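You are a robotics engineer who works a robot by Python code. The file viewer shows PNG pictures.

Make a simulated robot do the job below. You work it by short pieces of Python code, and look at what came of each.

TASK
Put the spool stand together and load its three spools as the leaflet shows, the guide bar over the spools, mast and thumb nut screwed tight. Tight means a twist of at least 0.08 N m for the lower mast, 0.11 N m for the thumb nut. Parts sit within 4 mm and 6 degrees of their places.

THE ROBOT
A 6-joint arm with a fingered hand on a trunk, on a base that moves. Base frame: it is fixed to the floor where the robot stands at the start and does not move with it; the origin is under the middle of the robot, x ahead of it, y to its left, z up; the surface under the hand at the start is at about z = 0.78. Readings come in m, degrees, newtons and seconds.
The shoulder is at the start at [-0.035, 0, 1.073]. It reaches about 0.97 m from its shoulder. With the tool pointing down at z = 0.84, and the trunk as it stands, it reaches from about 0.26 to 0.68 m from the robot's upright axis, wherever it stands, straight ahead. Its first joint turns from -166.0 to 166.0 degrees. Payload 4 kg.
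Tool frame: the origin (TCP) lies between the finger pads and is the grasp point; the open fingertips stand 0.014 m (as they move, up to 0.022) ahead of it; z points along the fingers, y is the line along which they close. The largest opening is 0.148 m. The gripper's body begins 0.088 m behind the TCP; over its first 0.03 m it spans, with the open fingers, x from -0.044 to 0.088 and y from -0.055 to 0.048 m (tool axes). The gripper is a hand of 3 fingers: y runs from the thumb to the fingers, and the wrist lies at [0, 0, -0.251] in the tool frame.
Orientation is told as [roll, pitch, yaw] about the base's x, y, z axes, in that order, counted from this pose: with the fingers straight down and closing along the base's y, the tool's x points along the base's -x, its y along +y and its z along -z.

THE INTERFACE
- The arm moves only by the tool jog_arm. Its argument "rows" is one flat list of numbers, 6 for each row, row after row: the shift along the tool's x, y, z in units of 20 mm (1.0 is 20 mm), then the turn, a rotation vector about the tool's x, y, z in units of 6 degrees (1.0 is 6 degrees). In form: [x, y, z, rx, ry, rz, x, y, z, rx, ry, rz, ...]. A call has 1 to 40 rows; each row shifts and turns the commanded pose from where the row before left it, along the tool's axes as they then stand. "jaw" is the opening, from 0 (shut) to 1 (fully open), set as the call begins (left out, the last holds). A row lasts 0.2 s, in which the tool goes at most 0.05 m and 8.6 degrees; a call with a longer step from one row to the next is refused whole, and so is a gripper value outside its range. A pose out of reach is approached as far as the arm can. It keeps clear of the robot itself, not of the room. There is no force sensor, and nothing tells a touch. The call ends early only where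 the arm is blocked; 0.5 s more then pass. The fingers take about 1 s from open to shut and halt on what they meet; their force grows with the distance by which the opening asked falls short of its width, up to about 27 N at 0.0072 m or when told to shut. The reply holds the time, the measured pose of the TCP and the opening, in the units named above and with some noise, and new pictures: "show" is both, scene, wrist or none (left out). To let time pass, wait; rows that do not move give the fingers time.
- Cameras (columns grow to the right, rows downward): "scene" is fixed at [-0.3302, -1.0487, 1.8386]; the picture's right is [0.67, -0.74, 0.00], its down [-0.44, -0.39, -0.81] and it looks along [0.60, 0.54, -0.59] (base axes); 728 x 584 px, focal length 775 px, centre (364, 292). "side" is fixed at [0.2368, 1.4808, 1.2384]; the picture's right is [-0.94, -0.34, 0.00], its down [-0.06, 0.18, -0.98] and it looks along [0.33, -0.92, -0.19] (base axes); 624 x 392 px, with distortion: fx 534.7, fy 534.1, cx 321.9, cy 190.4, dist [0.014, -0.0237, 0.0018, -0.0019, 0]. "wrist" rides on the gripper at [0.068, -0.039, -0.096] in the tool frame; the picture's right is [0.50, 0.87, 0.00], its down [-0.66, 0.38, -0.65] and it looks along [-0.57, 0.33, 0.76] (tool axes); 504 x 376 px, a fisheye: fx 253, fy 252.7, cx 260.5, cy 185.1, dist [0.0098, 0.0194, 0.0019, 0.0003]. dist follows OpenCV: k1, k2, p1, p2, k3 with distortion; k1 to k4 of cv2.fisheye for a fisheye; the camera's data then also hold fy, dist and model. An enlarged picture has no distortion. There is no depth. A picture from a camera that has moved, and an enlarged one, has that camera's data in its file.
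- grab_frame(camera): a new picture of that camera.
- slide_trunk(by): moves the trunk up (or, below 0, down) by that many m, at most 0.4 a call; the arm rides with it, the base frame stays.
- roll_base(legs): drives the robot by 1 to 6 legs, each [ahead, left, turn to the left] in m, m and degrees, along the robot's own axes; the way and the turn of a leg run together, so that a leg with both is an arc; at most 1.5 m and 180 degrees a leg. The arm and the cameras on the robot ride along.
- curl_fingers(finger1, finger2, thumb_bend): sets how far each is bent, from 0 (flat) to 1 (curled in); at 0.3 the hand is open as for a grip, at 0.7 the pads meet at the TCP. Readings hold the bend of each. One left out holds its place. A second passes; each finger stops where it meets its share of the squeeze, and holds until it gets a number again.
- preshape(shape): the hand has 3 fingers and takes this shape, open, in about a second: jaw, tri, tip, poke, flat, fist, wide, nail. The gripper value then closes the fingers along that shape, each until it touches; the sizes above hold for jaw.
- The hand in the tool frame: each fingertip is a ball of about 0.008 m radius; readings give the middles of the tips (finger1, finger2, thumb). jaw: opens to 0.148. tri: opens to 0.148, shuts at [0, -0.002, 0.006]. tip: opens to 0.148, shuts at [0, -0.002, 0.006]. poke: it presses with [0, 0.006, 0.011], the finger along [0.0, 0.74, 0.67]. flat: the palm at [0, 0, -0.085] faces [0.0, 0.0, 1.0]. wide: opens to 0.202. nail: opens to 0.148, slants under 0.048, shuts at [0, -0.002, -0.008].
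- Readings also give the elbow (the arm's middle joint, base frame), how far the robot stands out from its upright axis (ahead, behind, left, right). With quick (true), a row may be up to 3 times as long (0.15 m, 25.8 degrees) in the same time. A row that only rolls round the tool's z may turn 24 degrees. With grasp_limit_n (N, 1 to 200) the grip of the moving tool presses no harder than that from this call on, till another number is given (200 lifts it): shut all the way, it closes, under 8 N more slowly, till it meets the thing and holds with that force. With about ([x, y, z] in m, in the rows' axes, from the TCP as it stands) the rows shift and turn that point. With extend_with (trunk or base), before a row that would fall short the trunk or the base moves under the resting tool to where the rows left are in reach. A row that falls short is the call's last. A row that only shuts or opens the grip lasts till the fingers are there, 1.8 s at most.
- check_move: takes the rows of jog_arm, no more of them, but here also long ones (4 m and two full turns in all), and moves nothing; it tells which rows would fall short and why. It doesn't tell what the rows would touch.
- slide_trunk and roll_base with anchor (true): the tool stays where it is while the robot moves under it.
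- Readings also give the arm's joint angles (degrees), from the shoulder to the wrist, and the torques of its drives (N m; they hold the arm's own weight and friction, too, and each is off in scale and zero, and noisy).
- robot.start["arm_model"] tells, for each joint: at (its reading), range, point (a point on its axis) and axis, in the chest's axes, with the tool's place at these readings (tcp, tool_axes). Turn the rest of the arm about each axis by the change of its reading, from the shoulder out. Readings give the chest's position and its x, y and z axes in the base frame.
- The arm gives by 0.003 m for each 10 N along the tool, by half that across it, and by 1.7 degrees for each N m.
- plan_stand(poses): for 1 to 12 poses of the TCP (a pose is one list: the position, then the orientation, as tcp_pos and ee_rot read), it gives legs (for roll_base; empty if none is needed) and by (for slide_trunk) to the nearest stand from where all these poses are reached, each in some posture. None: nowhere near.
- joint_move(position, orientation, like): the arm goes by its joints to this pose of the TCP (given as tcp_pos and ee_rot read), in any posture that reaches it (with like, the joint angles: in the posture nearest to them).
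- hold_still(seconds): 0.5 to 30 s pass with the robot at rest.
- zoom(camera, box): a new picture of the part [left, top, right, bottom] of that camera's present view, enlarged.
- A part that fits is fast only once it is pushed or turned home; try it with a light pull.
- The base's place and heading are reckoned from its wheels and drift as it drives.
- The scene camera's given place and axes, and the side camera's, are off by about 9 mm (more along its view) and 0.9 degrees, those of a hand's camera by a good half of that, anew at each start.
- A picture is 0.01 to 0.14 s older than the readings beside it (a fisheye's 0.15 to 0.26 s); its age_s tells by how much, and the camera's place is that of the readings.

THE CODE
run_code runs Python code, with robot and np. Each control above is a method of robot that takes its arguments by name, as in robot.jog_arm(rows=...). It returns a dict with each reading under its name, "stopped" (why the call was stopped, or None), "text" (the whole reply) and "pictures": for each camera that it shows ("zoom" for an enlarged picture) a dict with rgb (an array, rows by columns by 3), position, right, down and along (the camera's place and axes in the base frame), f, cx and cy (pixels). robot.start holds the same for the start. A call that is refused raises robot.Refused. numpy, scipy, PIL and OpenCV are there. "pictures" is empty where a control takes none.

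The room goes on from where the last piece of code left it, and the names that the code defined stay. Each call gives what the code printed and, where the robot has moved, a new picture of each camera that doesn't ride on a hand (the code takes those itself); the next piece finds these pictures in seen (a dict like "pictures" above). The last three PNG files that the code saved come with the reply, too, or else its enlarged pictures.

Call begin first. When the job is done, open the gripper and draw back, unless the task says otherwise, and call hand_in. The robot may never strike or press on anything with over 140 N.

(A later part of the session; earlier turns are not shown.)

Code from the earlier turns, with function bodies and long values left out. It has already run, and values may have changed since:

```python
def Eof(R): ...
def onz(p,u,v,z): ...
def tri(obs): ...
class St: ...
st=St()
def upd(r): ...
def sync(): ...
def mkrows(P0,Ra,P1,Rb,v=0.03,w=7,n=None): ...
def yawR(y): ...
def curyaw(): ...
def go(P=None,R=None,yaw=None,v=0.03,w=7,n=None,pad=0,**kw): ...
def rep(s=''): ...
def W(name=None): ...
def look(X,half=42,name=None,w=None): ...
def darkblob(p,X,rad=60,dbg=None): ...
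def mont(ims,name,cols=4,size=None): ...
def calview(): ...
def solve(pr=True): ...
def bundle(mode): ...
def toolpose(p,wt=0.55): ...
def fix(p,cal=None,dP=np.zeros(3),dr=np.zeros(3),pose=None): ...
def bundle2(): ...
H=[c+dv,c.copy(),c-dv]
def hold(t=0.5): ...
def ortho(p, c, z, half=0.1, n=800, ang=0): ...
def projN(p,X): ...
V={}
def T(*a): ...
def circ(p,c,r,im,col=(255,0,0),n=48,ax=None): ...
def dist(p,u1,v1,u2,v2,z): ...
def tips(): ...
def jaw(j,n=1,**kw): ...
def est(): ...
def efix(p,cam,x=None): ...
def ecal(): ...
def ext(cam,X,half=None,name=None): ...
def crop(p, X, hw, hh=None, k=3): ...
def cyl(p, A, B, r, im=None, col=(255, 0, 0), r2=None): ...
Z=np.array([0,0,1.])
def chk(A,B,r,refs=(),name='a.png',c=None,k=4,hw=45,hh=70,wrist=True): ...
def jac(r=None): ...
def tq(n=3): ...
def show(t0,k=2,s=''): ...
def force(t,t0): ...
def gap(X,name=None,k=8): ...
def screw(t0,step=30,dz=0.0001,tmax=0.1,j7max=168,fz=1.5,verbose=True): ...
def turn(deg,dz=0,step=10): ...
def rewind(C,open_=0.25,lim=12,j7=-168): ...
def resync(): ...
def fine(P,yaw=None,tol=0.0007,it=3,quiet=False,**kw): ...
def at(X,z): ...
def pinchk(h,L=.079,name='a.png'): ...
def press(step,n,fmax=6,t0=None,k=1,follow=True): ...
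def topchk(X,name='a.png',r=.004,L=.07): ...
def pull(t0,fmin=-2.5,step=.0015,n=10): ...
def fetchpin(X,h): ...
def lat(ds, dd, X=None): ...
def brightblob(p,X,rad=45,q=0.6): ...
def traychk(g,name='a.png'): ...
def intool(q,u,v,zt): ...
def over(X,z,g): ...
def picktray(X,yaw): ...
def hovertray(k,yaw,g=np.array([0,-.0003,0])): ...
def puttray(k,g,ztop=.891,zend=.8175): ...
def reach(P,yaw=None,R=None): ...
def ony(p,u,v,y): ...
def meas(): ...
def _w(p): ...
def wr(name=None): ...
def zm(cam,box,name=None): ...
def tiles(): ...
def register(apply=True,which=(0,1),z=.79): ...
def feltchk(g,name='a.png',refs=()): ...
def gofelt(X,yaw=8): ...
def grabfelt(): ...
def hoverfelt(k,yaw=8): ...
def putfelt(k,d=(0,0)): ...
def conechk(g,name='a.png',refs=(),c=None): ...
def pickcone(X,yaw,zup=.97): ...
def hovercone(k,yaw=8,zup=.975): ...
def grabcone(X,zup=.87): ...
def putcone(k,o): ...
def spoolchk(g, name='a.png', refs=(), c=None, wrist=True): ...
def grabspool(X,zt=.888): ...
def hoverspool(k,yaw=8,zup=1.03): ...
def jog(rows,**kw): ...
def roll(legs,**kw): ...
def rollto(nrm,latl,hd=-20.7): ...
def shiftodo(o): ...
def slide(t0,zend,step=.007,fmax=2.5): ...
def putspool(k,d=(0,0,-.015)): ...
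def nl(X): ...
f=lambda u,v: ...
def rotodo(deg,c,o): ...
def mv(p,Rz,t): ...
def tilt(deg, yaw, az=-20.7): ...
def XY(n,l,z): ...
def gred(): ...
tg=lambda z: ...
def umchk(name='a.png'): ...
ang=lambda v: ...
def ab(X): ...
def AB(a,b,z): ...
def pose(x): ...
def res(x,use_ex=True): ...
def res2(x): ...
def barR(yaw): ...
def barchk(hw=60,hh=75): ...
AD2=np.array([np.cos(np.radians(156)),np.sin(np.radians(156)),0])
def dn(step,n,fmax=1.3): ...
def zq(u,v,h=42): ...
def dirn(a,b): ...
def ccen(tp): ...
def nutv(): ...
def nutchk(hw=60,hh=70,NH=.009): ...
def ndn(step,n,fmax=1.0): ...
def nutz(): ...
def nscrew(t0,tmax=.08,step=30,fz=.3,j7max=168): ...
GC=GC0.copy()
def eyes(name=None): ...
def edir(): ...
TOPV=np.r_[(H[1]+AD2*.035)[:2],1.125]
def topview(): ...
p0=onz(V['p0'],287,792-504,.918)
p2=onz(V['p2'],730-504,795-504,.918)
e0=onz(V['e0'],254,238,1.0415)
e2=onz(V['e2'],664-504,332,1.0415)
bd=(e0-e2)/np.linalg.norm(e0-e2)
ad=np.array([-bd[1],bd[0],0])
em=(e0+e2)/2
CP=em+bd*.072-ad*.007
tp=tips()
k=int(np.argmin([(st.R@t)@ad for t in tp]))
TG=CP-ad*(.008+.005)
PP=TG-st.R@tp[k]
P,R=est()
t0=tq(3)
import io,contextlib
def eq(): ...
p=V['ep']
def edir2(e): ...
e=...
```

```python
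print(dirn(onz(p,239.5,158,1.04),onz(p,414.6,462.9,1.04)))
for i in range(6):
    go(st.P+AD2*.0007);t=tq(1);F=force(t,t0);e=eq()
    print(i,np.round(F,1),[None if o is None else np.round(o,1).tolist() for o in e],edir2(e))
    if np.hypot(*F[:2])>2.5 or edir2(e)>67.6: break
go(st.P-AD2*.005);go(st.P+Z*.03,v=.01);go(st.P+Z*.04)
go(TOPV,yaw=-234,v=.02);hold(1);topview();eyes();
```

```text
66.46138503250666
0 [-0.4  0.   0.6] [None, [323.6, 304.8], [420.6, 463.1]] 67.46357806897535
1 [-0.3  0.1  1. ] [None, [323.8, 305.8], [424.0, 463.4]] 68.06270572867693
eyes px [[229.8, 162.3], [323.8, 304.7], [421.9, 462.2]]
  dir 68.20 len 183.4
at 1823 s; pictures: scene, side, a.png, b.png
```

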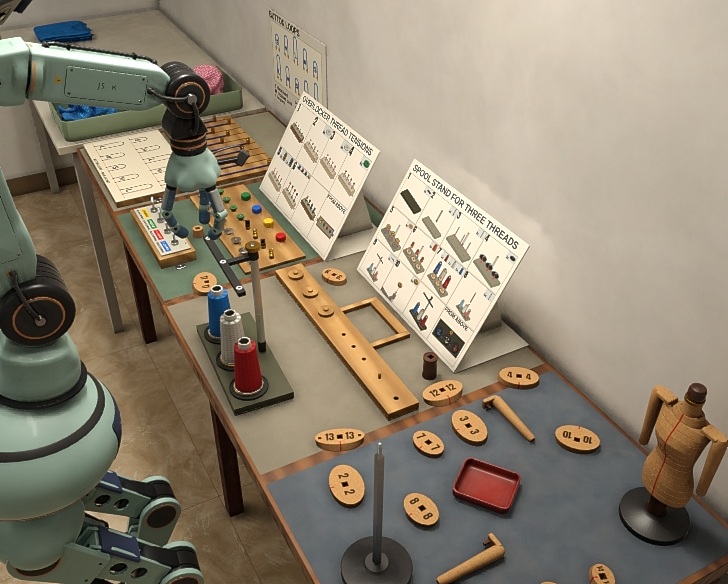

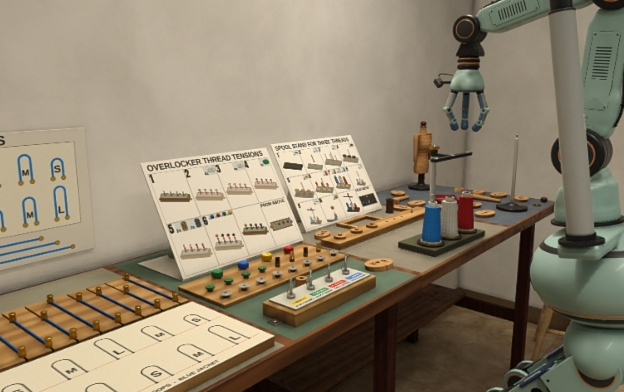

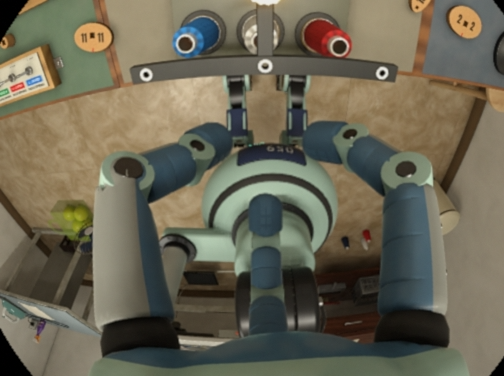

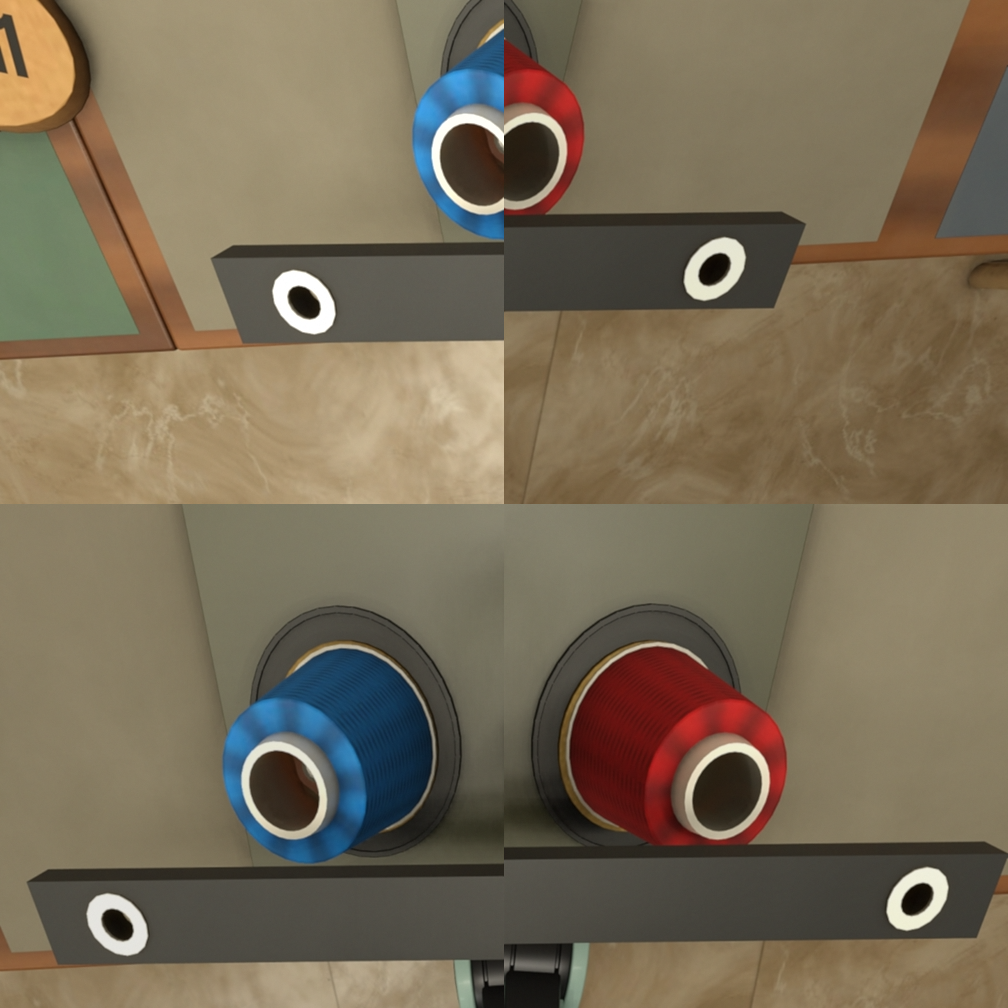

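```python
p0=onz(V['p0'],284,790-504,.918);p2=onz(V['p2'],727-504,790-504,.918)
e0=onz(V['e0'],304,302,1.0395);e2=onz(V['e2'],715-504,269,1.0395)
print(p0,p2,dirn(p0,p2));print(e0,e2,dirn(e0,e2),np.linalg.norm(e0-e2))
go([.4586,-.0751,1.115],yaw=-100,v=.02,w=8);turn(-168-st.r['joint angles'][6],0,step=16)
C=np.array([.4586,-.0751,1.0632])
fine(C-st.R@GC+Z*.012,quiet=True);fine(C-st.R@GC+Z*.001);go(st.P-Z*.001);t0=tq(4)
jaw(0,5,grasp_limit_n=16);t,F=show(t0,2,'grip');d0,_=edir();print(d0)
def tighten(n,step,tmax,dmax=2.5):
    for i in range(n):
        if st.r['joint angles'][6]>165-step: print('end of stroke');break
        turn(step,.00125*step/360*.7,step=5);t=tq(2);F=force(t,t0);d,e=edir()
        print('j7 %.0f'%st.r['joint angles'][6],'T %.3f'%(t[6]-t0[6]),np.round(F,1),'dir',None if d is None else round(d,2),None if e[1] is None else np.round(e[1],1),st.r['opening'])
        if t[6]-t0[6]>tmax or (d is not None and abs(d-d0)>dmax): break
        go(st.P+np.clip(np.array([F[0]/5,F[1]/5,(F[2]-.3)/6]),-.5,.5)*1e-3)
tighten(20,12,.06)
mont([nutz(),nutv()],'a.png')
```

```text
[0.4418 0.0305 0.918 ] [ 0.3673 -0.1371  0.918 ] 66.029958768942
[0.4386 0.0324 1.0395] [ 0.3689 -0.1375  1.0395] 67.6808825447276 0.1835708551728717
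fine [ 0.4579 -0.0743  1.0642] err [ 0.1 -0.9  0.2] it 2 E [0.0, 0.1, 63.4]
grip cmd [ 0.4578 -0.0735  1.063 ] P [ 0.4576 -0.0727  1.0632] yaw 62.9 F [-0.1 -0.3 -1. ] dT [ 0.062 -0.01  -0.007] op 0.0242
67.7460235478733
j7 -156 T -0.002 [ 0.1  0.1 -0.7] dir 65.97 [322.9 302.9] 0.0246
j7 -143 T 0.008 [-0.4  0.  -2.9] dir 65.59 [323.5 301. ] 0.0247
j7 -132 T -0.007 [ 0.6 -0.2 -0.9] dir 65.42 [321.5 301.5] 0.0248
j7 -120 T -0.007 [ 0.3 -0.1 -2.5] dir 65.21 [321.6 300.5] 0.0243
at 1851 s; pictures: scene, side, a.png
```

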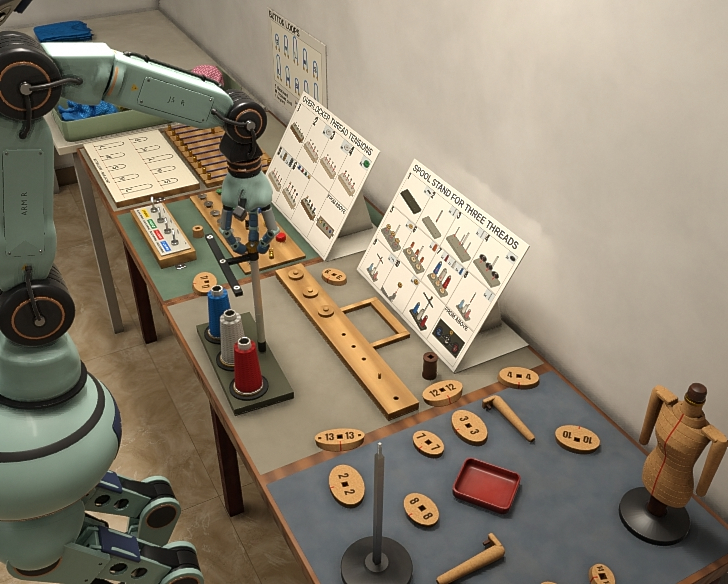

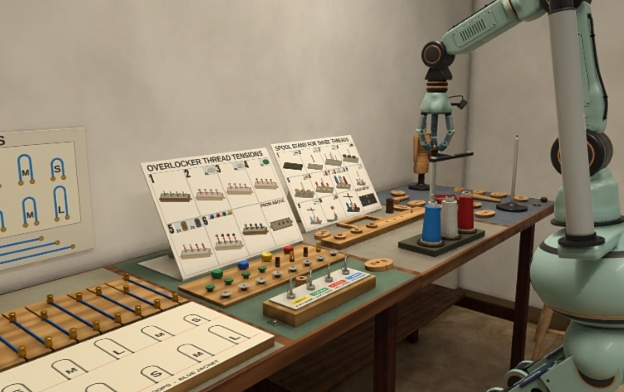

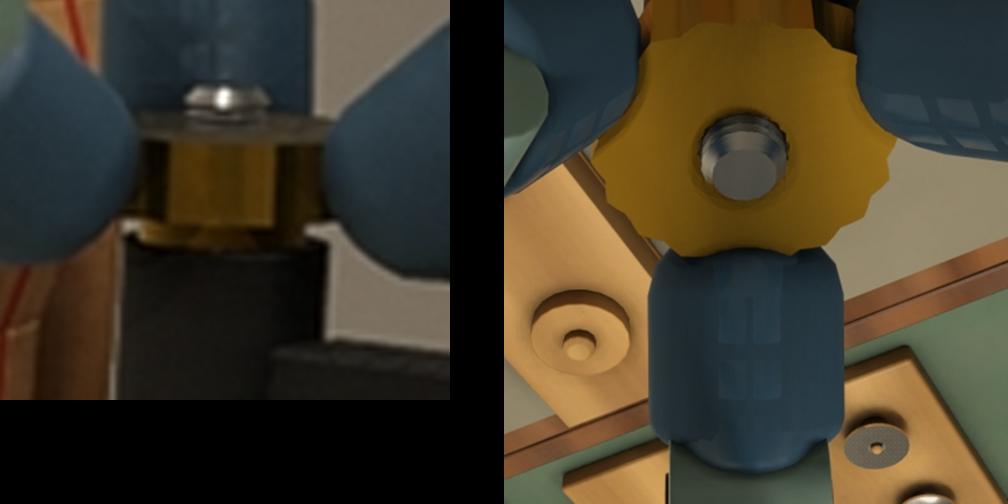

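```python
d0,_=edir()
tighten(22,10,.04,dmax=3)
mont([nutz(),nutv()],'a.png')
```

```text
j7 -110 T -0.002 [ 0.3 -0.2 -2.6] dir 65.1 [321.4 299.9] 0.0243
j7 -100 T 0.003 [ 0.3 -0.2 -3.1] dir 65.16 [321.2 299.5] 0.025
j7 -90 T 0.003 [ 0.7 -0.7 -0.2] dir 65.01 [321.  298.9] 0.0248
j7 -80 T 0.013 [ 0.3 -0.3  0.7] dir 64.93 [321.3 298.3] 0.0255
j7 -70 T -0.013 [ 0.5 -0.4  1.5] dir 64.83 [321.3 298.2] 0.0256
j7 -60 T 0.013 [ 0.6 -0.5  0.2] dir 64.72 [321.  297.9] 0.0257
j7 -50 T 0.013 [ 0.7 -0.7 -0.1] dir 64.59 [320.9 297.5] 0.0257
j7 -40 T 0.033 [ 0.2 -0.3 -0.1] dir 64.45 [320.9 296.9] 0.0251
j7 -30 T 0.053 [ 0.1 -0.4 -0.1] dir 64.31 [321.  296.2] 0.0249
at 1871 s; pictures: scene, side, a.png
```

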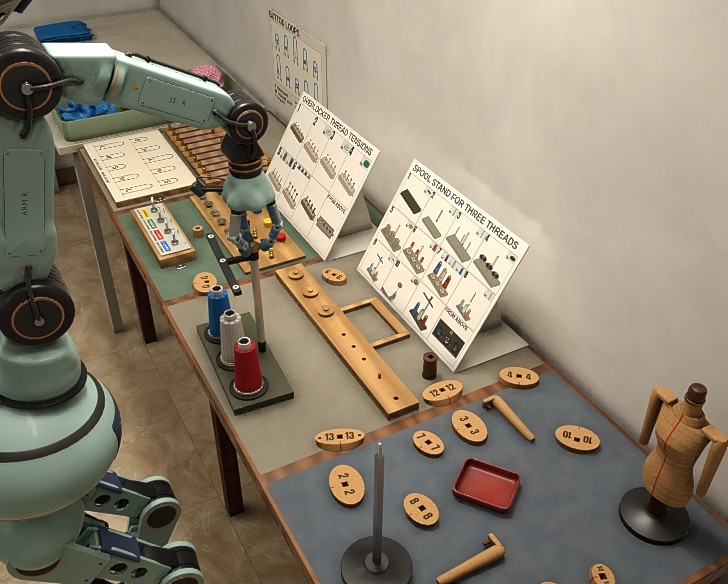

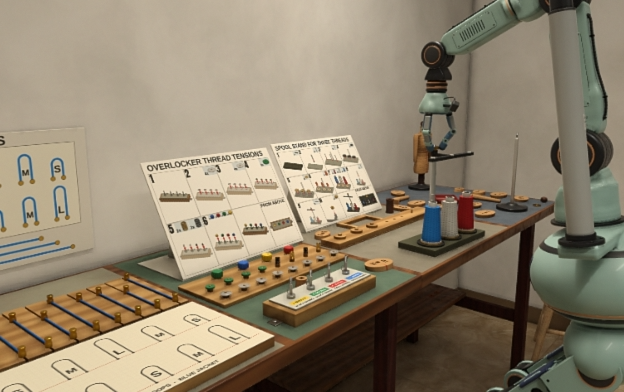

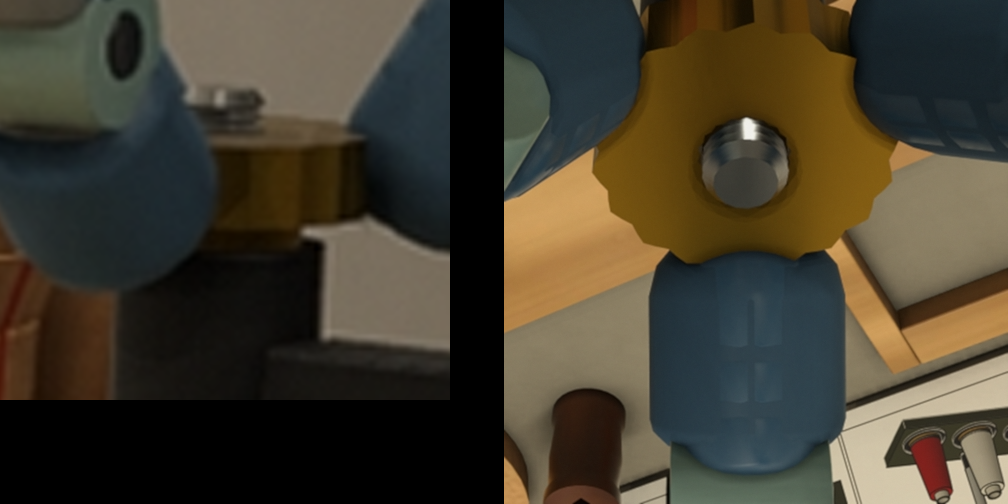

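```python
jaw(.28,4);print(edir());go(st.P+Z*.035,v=.015)
def nudge(target,fmax=3.0):
    d,e=edir();ang=np.radians(d-.5);bd=np.array([np.cos(ang),np.sin(ang),0]);ad=np.array([-bd[1],bd[0],0])
    em=np.array([.4586,-.0751,0])+ad*.060
    CP=em+bd*.078-ad*.007
    go(np.r_[st.P[:2],1.10]);go(yaw=-174,v=.02,w=8)
    tp=tips();k=int(np.argmin([(st.R@t)@ad for t in tp]))
    TG=CP-ad*(.008+.004);TG[2]=1.0358;PP=TG-st.R@tp[k]
    go(np.r_[PP[:2],1.09],v=.02);fine(PP+Z*.016);go(PP,v=.008);t0=tq(3)
    e=eq();print(edir2(e))
    for i in range(24):
        d2=edir2(e);go(st.P+AD2*(.001 if d2<target-1.2 else .0005));t=tq(1);F=force(t,t0);e=eq()
        print(i,np.round(F,1),[None if o is None else np.round(o,1).tolist() for o in e],round(edir2(e),2))
        if np.hypot(*F[:2])>fmax or edir2(e)>target: break
    go(st.P-AD2*.006);hold(1);print('released',edir2(eq()))
nudge(67.8)
eyes('a.png');
```

```text
(np.float64(64.43849602110184), [(248.62515413070284, 150.19071105630908), (321.56473214285717, 296.9732142857143), (402.62862669245646, 458.65506125080594)])
fine [0.4296 0.024  1.0562] err [ 0.7 -0.1 -0.1] it 2 E [-0.1, 0.0, -169.0]
64.51541702586016
0 [-0.   0.   0.3] [None, [321.7, 297.1], [402.8, 458.7]] 64.52
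1 [-0.1 -0.1  0.5] [None, [321.7, 297.1], [402.8, 458.7]] 64.51
2 [-0.  -0.   0.3] [None, [321.7, 297.1], [402.8, 458.7]] 64.52
3 [-0.1 -0.   0.2] [None, [321.7, 297.1], [402.9, 458.6]] 64.53
4 [ 0.1 -0.1  0.4] [None, [321.7, 297.1], [402.8, 458.4]] 64.54
5 [ 0.3 -0.1  0.5] [None, [321.4, 297.8], [403.1, 459.1]] 64.64
6 [ 0.7 -0.2  1. ] [None, [321.2, 298.2], [403.7, 459.1]] 64.83
7 [ 1.5 -1.   0.3] [None, [321.0, 298.7], [404.7, 459.3]] 65.05
8 [ 2.  -1.6  0.1] [None, [321.7, 300.2], [410.7, 459.9]] 66.01
9 [ 2.1 -2.   0.7] [None, [322.2, 301.0], [413.7, 459.8]] 66.51
10 [ 1.8 -2.   1.3] [None, [323.4, 302.8], [420.8, 460.2]] 67.63
11 [ 2.  -1.5  0.2] [None, [324.2, 304.0], [425.3, 460.9]] 68.28
released 67.73917625206245
eyes px [None, [325.1, 302.8], [423.3, 460.3]]
at 1899 s; pictures: scene, side, a.png
```

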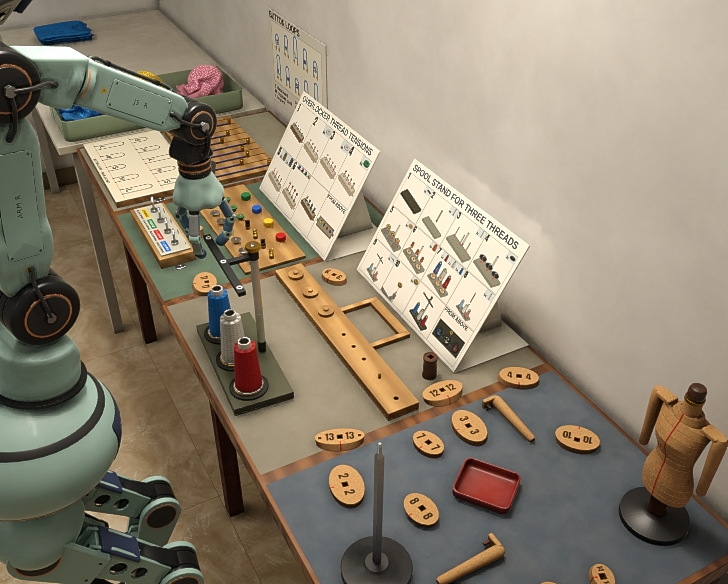

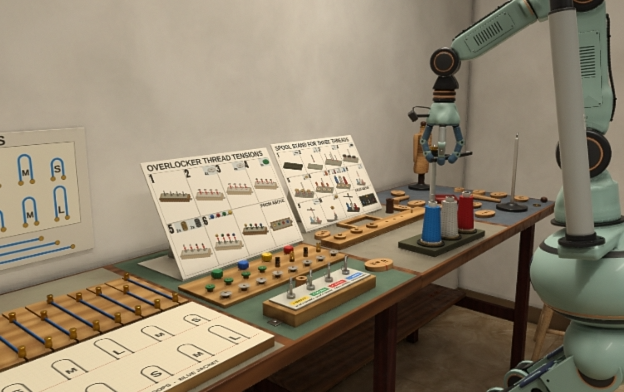

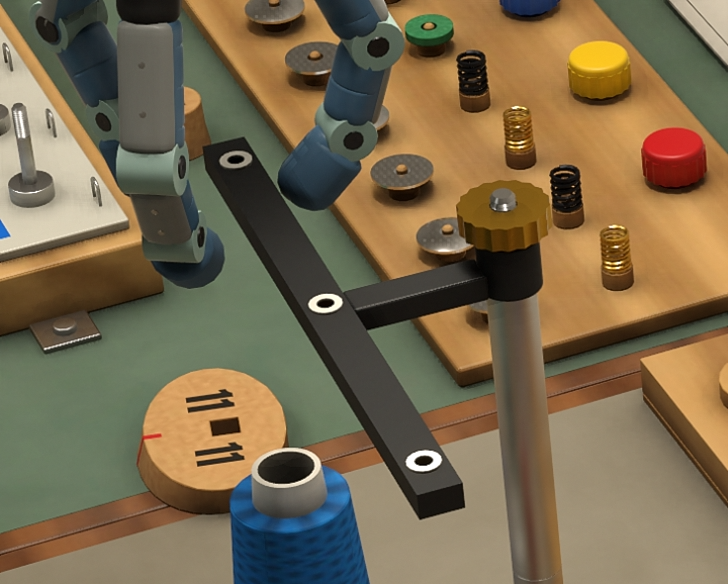

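```python
go(st.P+Z*.03,v=.01);go(np.r_[st.P[:2],1.105])
go([.4586,-.0751,1.105],yaw=-100,v=.02,w=8);turn(-150-st.r['joint angles'][6],0,step=16)
C=np.array([.4586,-.0751,1.0625])
fine(C-st.R@GC+Z*.012,quiet=True);fine(C-st.R@GC+Z*.001);go(st.P-Z*.001);t0=tq(6)
print('before',edir()[0])
jaw(0,5,grasp_limit_n=24);t,F=show(t0,3,'grip');d0,_=edir();print(d0)
NV0=nutv()
tighten(24,5,.13,dmax=3.2)
mont([nutz(),NV0,nutv()],'a.png')
```

```text
fine [ 0.4582 -0.0741  1.0635] err [0.2 0.2 0.4] it 1 E [0.1, 0.1, 45.4]
before 67.74024692093246
grip cmd [ 0.4579 -0.0743  1.0621] P [ 0.4592 -0.0742  1.0611] yaw 45.0 F [ 0.1  0.4 -2.3] dT [-0.082  0.007 -0.01 ] op 0.0266
67.76340381071698
j7 -145 T 0.053 [-0.1  0.4 -5.7] dir 67.37 [325.3 302.4] 0.0267
j7 -140 T 0.068 [-0.1  0.3 -3.3] dir 67.25 [325. 302.] 0.0266
j7 -135 T 0.103 [ 0.1  0.5 -3. ] dir 67.17 [324.8 302.2] 0.0268
j7 -130 T 0.118 [ 0.5  0.4 -0.7] dir 67.11 [324.5 302.4] 0.0268
j7 -125 T 0.128 [ 0.3  0.  -0.2] dir 67.01 [324.3 301.9] 0.0268
j7 -120 T 0.143 [-0.2 -0.6  0.6] dir 66.14 [323.6 299.5] 0.0267
at 1930 s; pictures: scene, side, a.png
```

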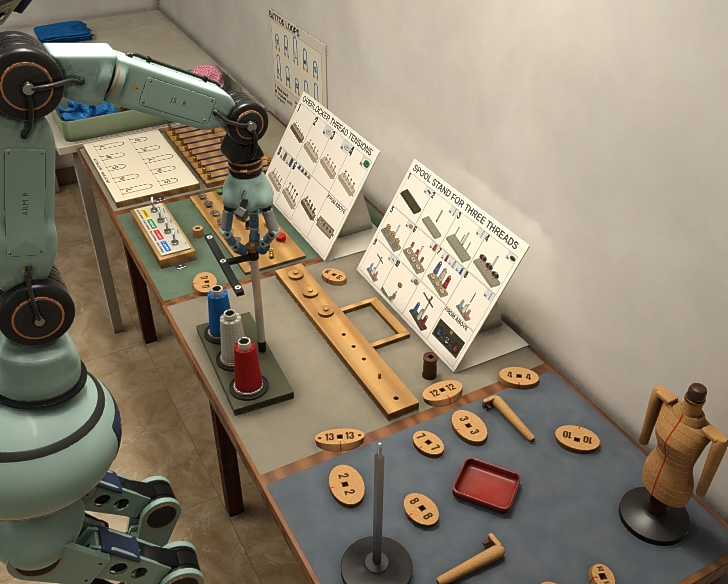

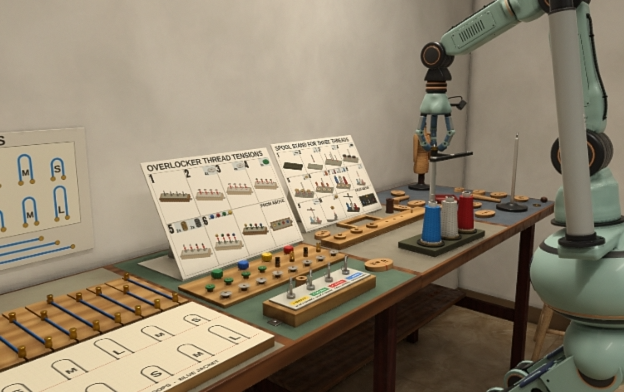

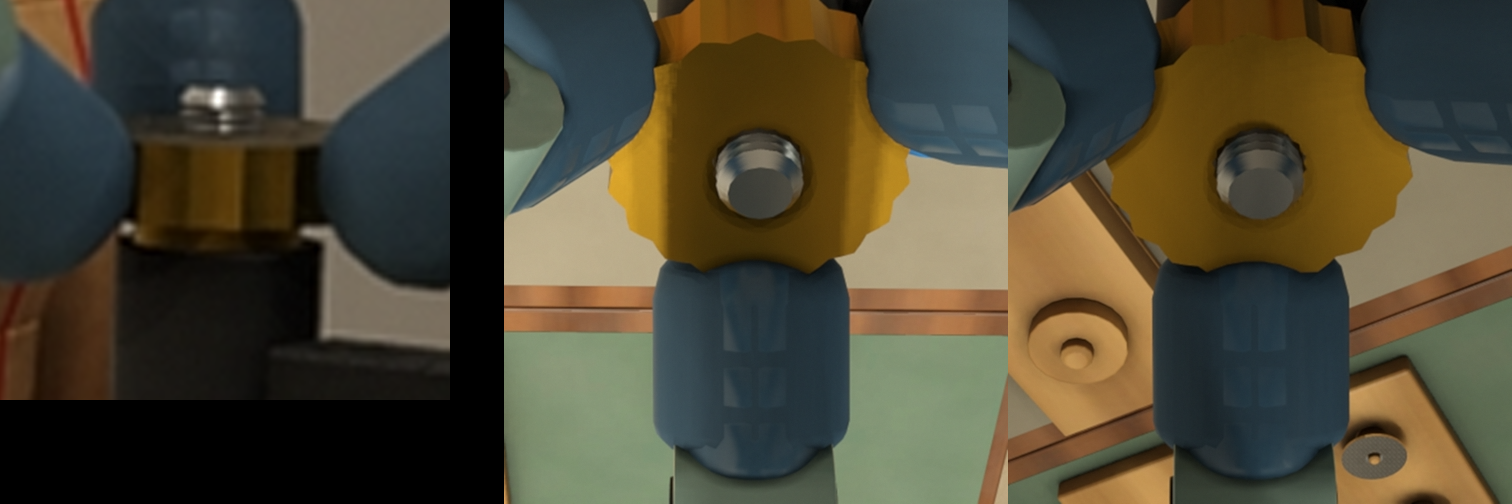

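```python
t=tq(6);print('now T %.3f'%(t[6]-t0[6]),edir()[0])
for i in range(8):
    turn(2.5,0,step=5);t=tq(5);F=force(t,t0);d,e=edir()
    print('j7 %.0f'%st.r['joint angles'][6],'T %.3f'%(t[6]-t0[6]),np.round(F,1),'dir %.2f'%d)
    if t[6]-t0[6]>.168 or d<65.0: break
```

```text
now T 0.152 66.0848393045729
j7 -118 T 0.151 [-0.2 -0.5  0. ] dir 64.17
at 1937 s; pictures: scene, side, 4292_zoom.png, 4299_zoom.png
```

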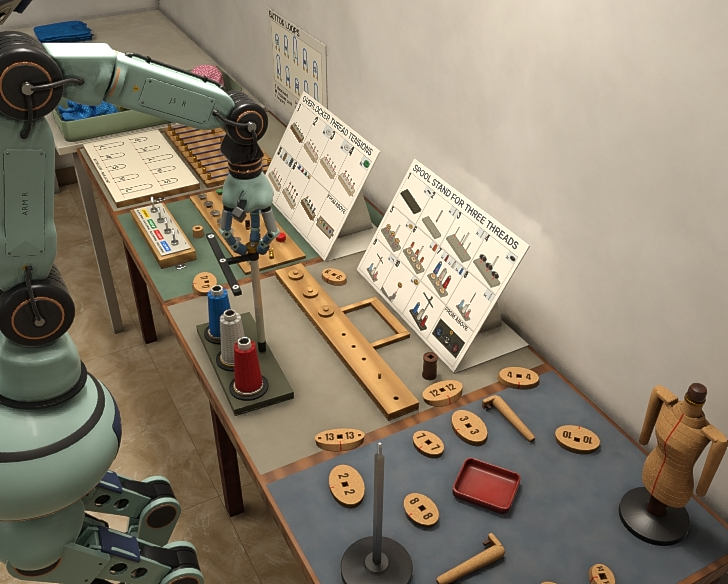

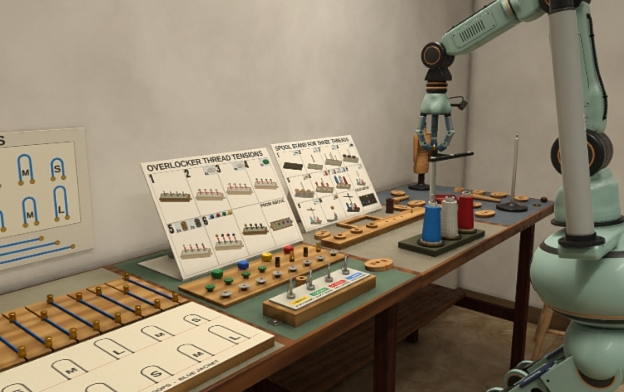

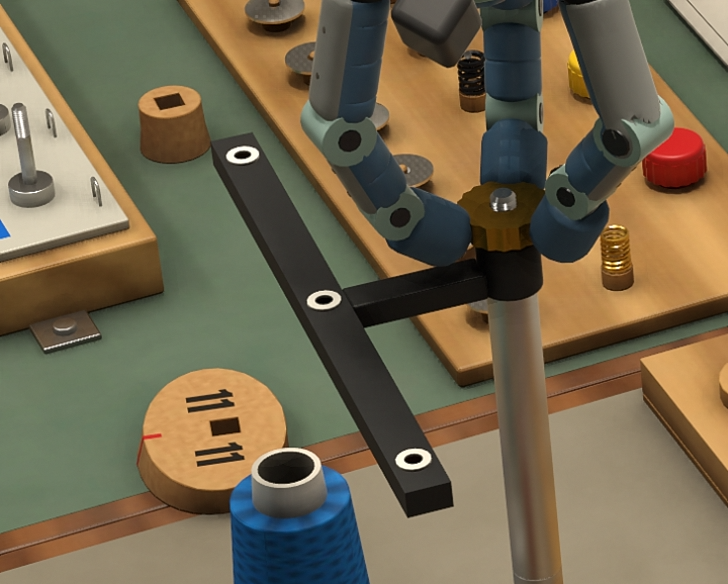

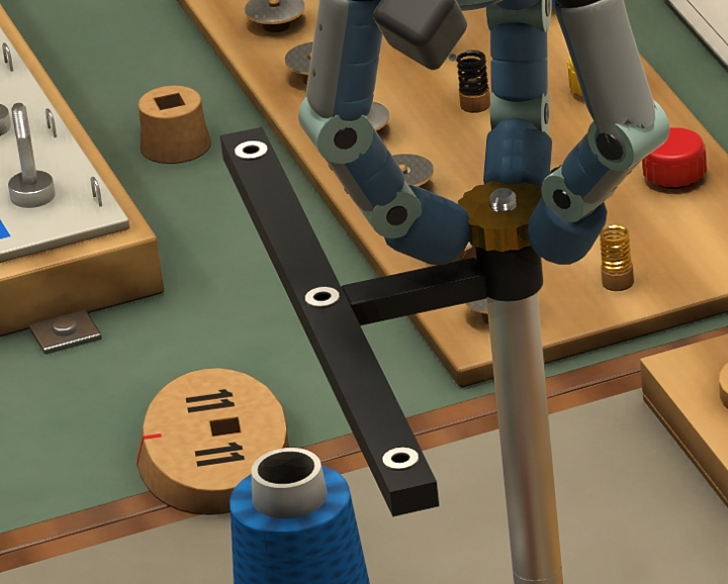

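```python
def mastpics():
    L=[]
    for z in(1.055,.975,.915,.815):
        X=np.array([.4583,-.0751,z]);L.append(crop(ext('scene',X),X,40,50,4))
    return L
def tipv(): return fix(zm('wrist',[267-42,170-42,267+42,170+42]))
MA=mastpics();TA=tipv()
for i in range(3):
    turn(2.5,0,step=5);t=tq(5);F=force(t,t0);d,e=edir()
    print('j7 %.1f'%st.r['joint angles'][6],'T %.3f'%(t[6]-t0[6]),np.round(F,1),'dir',d)
    if t[6]-t0[6]>.2: break
MB=mastpics();TB=tipv()
df=lambda a,b:np.clip(128+4*(np.asarray(a['rgb']).astype(float)-np.asarray(b['rgb']).astype(float)),0,255)
mont(MA+MB+[df(a,b) for a,b in zip(MA,MB)],'a.png',cols=4)
mont([crop(TA,onz(TA,252,250,1.064),70,70,4),crop(TB,onz(TB,252,250,1.064),70,70,4)],'b.png');mont([TA,TB],'c.png')
```

```text
j7 -115.2 T 0.151 [-0.2 -0.4 -0. ] dir 64.14122273244797
j7 -112.5 T 0.153 [ 0.  -0.3  0.6] dir 64.10645909272361
j7 -110.0 T 0.171 [ 0.4 -0.7  0.2] dir 64.10420982418877
at 1946 s; pictures: scene, side, a.png, b.png, c.png
```

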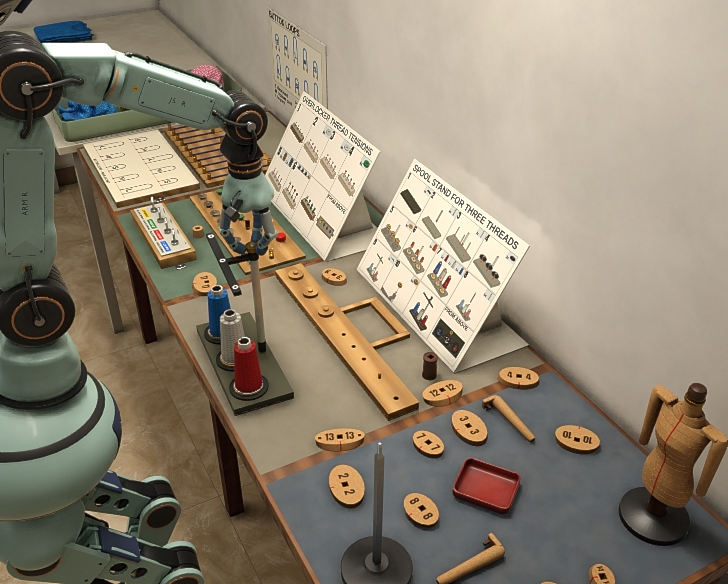

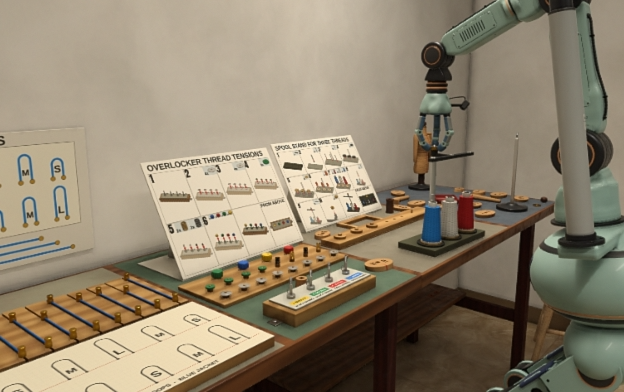

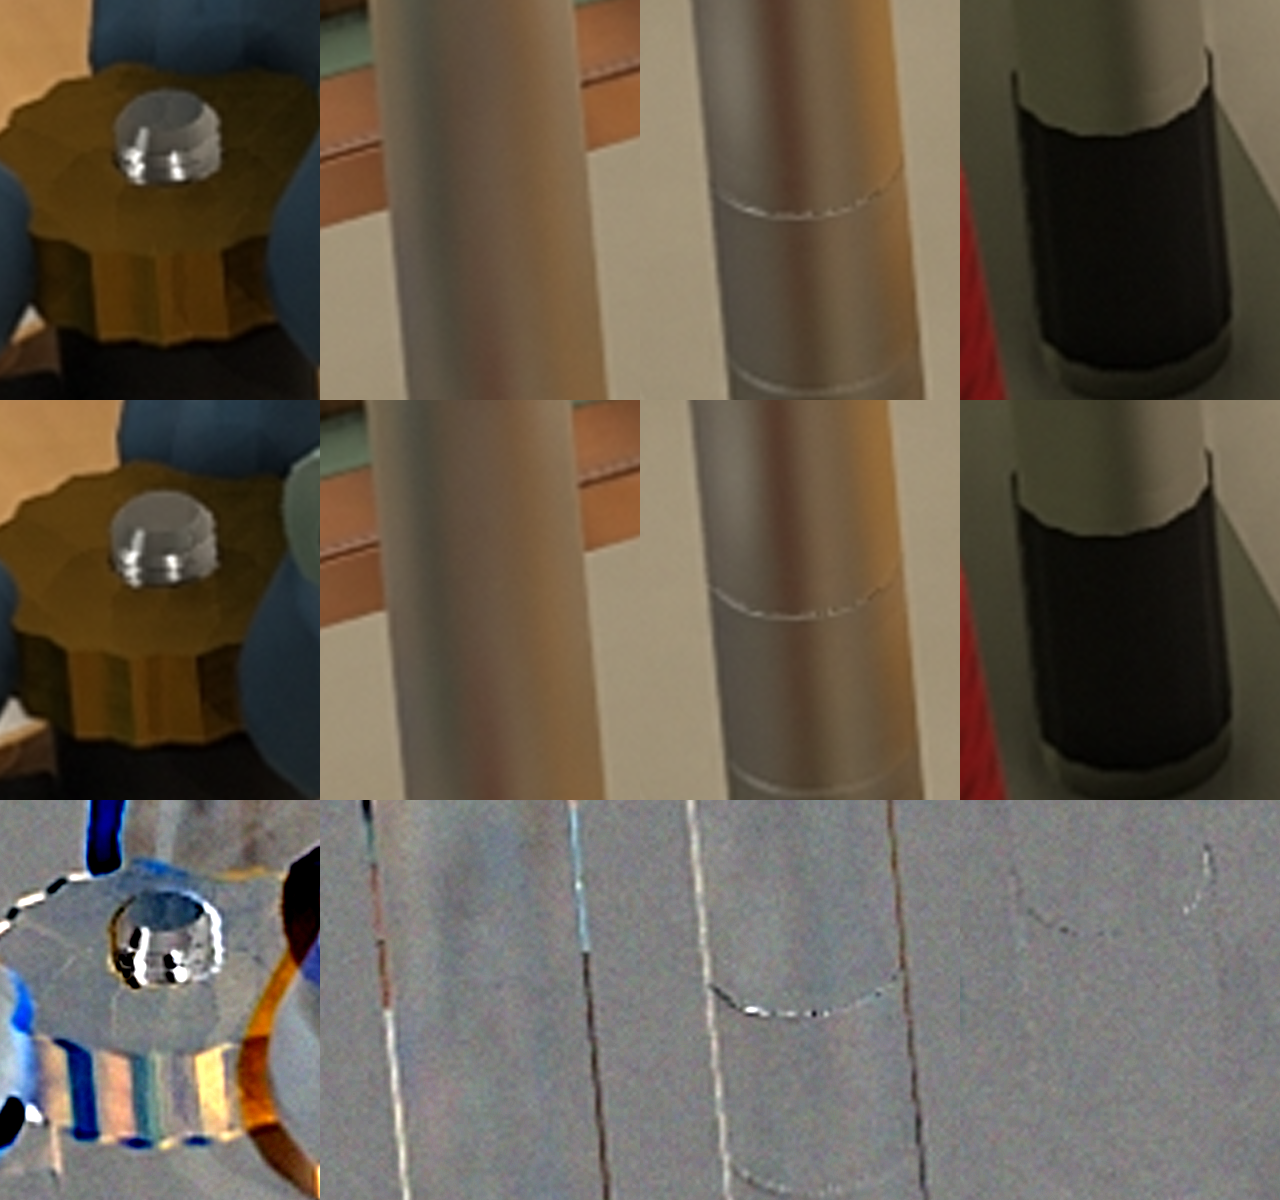

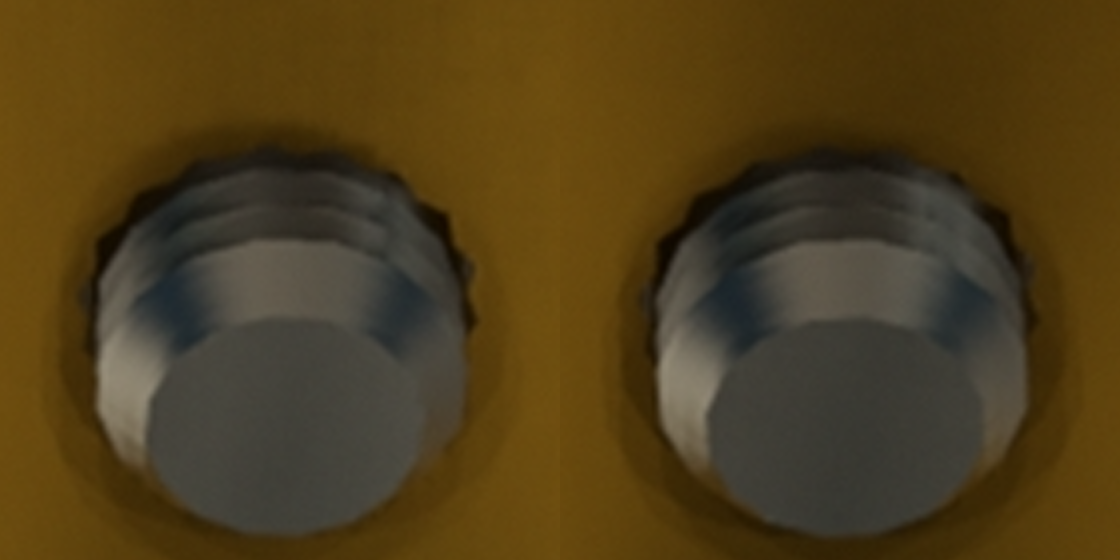

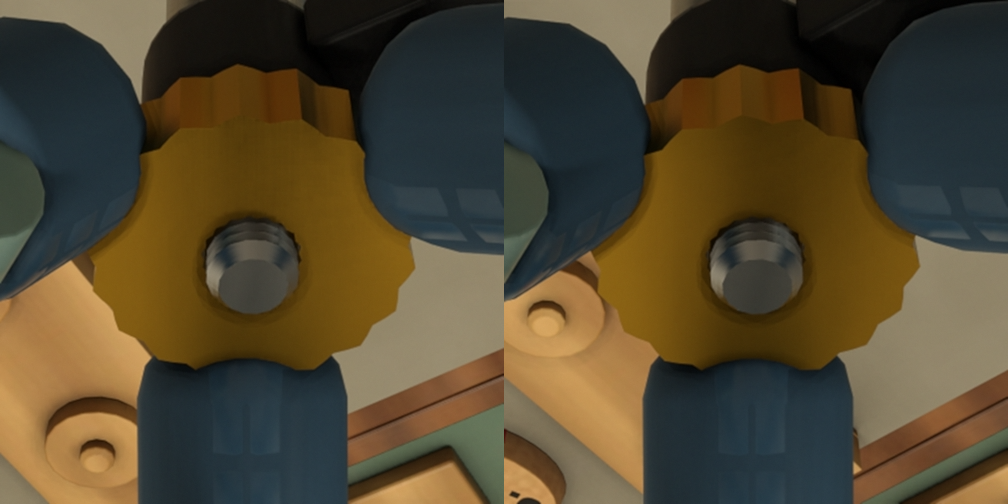

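```python
for i in range(8):
    turn(2.5,0,step=5);t=tq(5);F=force(t,t0);d,e=edir()
    print('j7 %.1f'%st.r['joint angles'][6],'T %.3f'%(t[6]-t0[6]),np.round(F,1),'dir',d)
    if t[6]-t0[6]>.19 or (d is not None and d<63.3): break
t=tq(8);print('held T %.3f'%(t[6]-t0[6]))
turn(-4,0,step=4);t=tq(3);print('eased T %.3f'%(t[6]-t0[6]))
jaw(.28,5);t=tq(6);print('open T %.3f'%(t[6]-t0[6]))
go(st.P+Z*.04,v=.015);hold(1);print(edir())
MA=mastpics()
go(np.r_[st.P[:2],1.115]);go(TOPV,yaw=-234,v=.02,w=8);hold(1);topview()
```

```text
j7 -107.6 T 0.183 [ 1.6 -1.6  0.1] dir 64.15237644945248
j7 -105.1 T 0.197 [ 0.4 -0.5  0.1] dir 64.05360699050519
held T 0.185
eased T 0.117
open T -0.003
(np.float64(64.30466096798604), [(249.4572382144347, 149.906967042136), (321.4592352092352, 296.82575757575756), (402.00372628726285, 458.4539295392954)])
at 1974 s; pictures: scene, side, a.png, b.png
```

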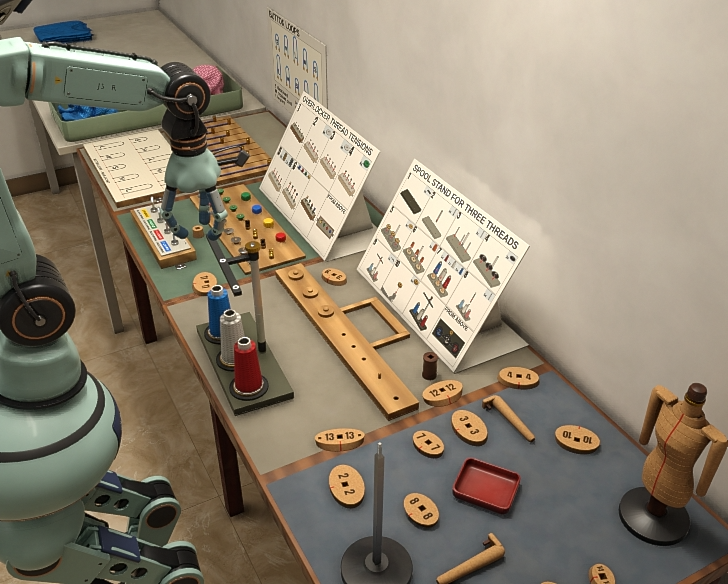

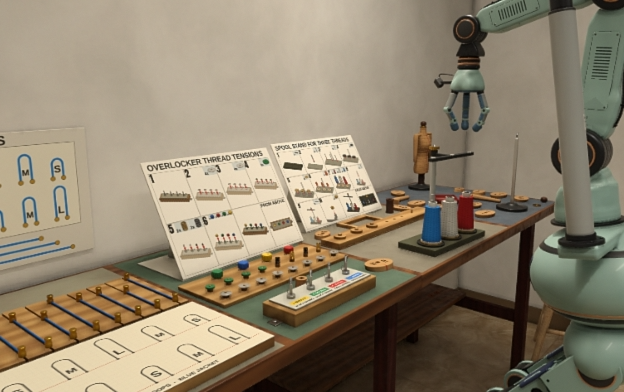

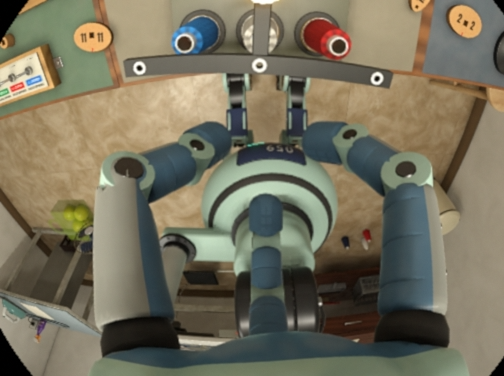

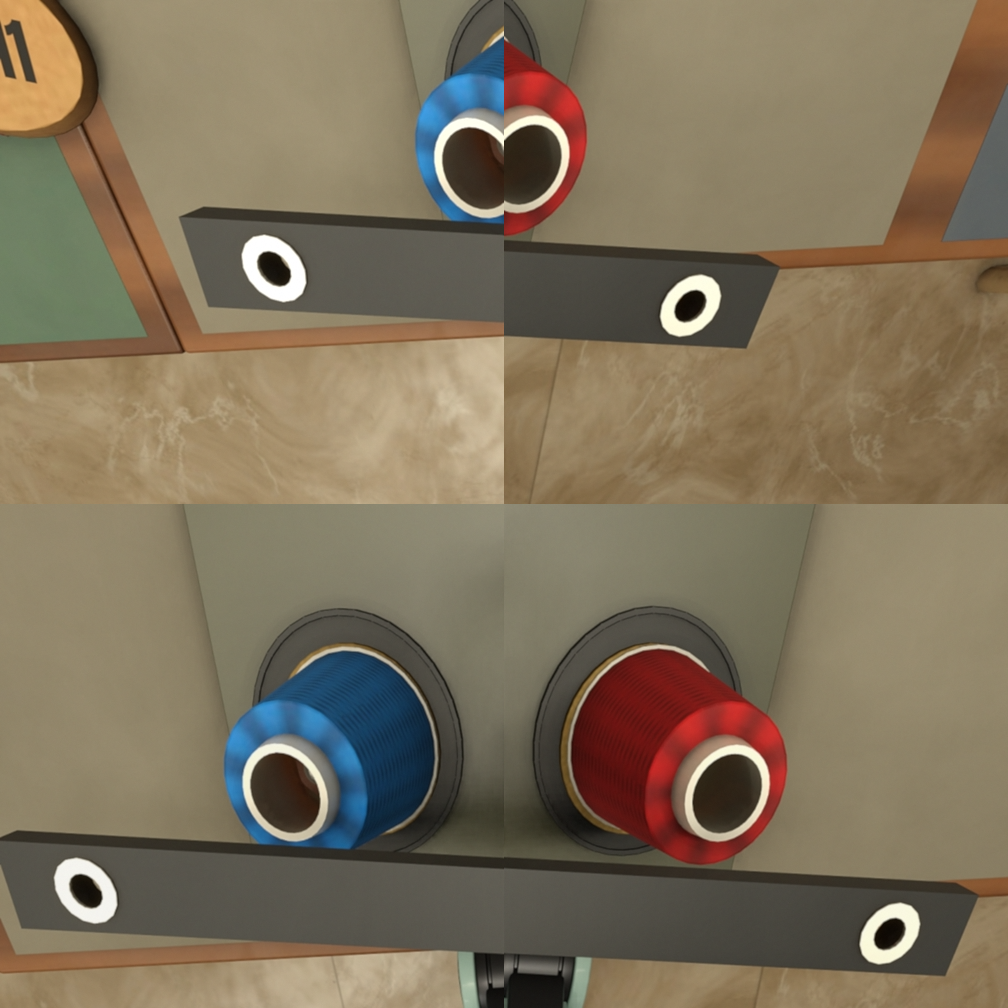

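```python
p0=onz(V['p0'],285.5,792-504,.918);p2=onz(V['p2'],727-504,792.5-504,.918)
for z in(1.0395,1.0405):
    e0=onz(V['e0'],274,268.5,z);e2=onz(V['e2'],690-504,305.5,z)
    print(dirn(p0,p2),dirn(e0,e2),np.linalg.norm(e0-e2),np.linalg.norm(p0-p2),'off mm',(e0-p0)[:2]*1e3,(e2-p2)[:2]*1e3,((e0+e2-p0-p2)/2)[:2]*1e3)
```

```text
65.99716684918208 64.1655309482684 0.1847285503444164 0.18349970234662807 off mm [3.5353 2.8311] [-2.32    4.1965] [0.6077 3.5138]
65.99716684918208 64.16553094826838 0.1837319870528379 0.18349970234662807 off mm [3.5448 2.2901] [-1.8762  4.5525] [0.8343 3.4213]
at 1974 s; pictures: none, as the robot has not moved
```

```python
def mastpics2():
    L=[]
    for z in(1.055,.915,.83,.808):
        X=np.array([.4583,-.0751,z]);L.append(crop(ext('scene',X),X,40,50,4))
    return L
MA=mastpics2()
nudge(66.95,fmax=3.6)
go(st.P+Z*.03,v=.01);go(np.r_[st.P[:2],1.11]);go(TOPV,yaw=-234,v=.02,w=8);hold(1)
MB=mastpics2();mont(MA+MB+[df(a,b) for a,b in zip(MA,MB)],'c.png',cols=4)
topview();eyes();
```

```text
Traceback (most recent call last):
  File "code159", line 7, in <module>
    nudge(66.95,fmax=3.6)
    ~~~~~^^^^^^^^^^^^^^^^
  File "code153", line 3, in nudge
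    d,e=edir();ang=np.radians(d-.5);bd=np.array([np.cos(ang),np.sin(ang),0]);ad=np.array([-bd[1],bd[0],0])
                              ~^~~
TypeError: unsupported operand type(s) for -: 'NoneType' and 'float'
at 1974 s; pictures: 4384_zoom.png, 4385_zoom.png, 4386_zoom.png
```

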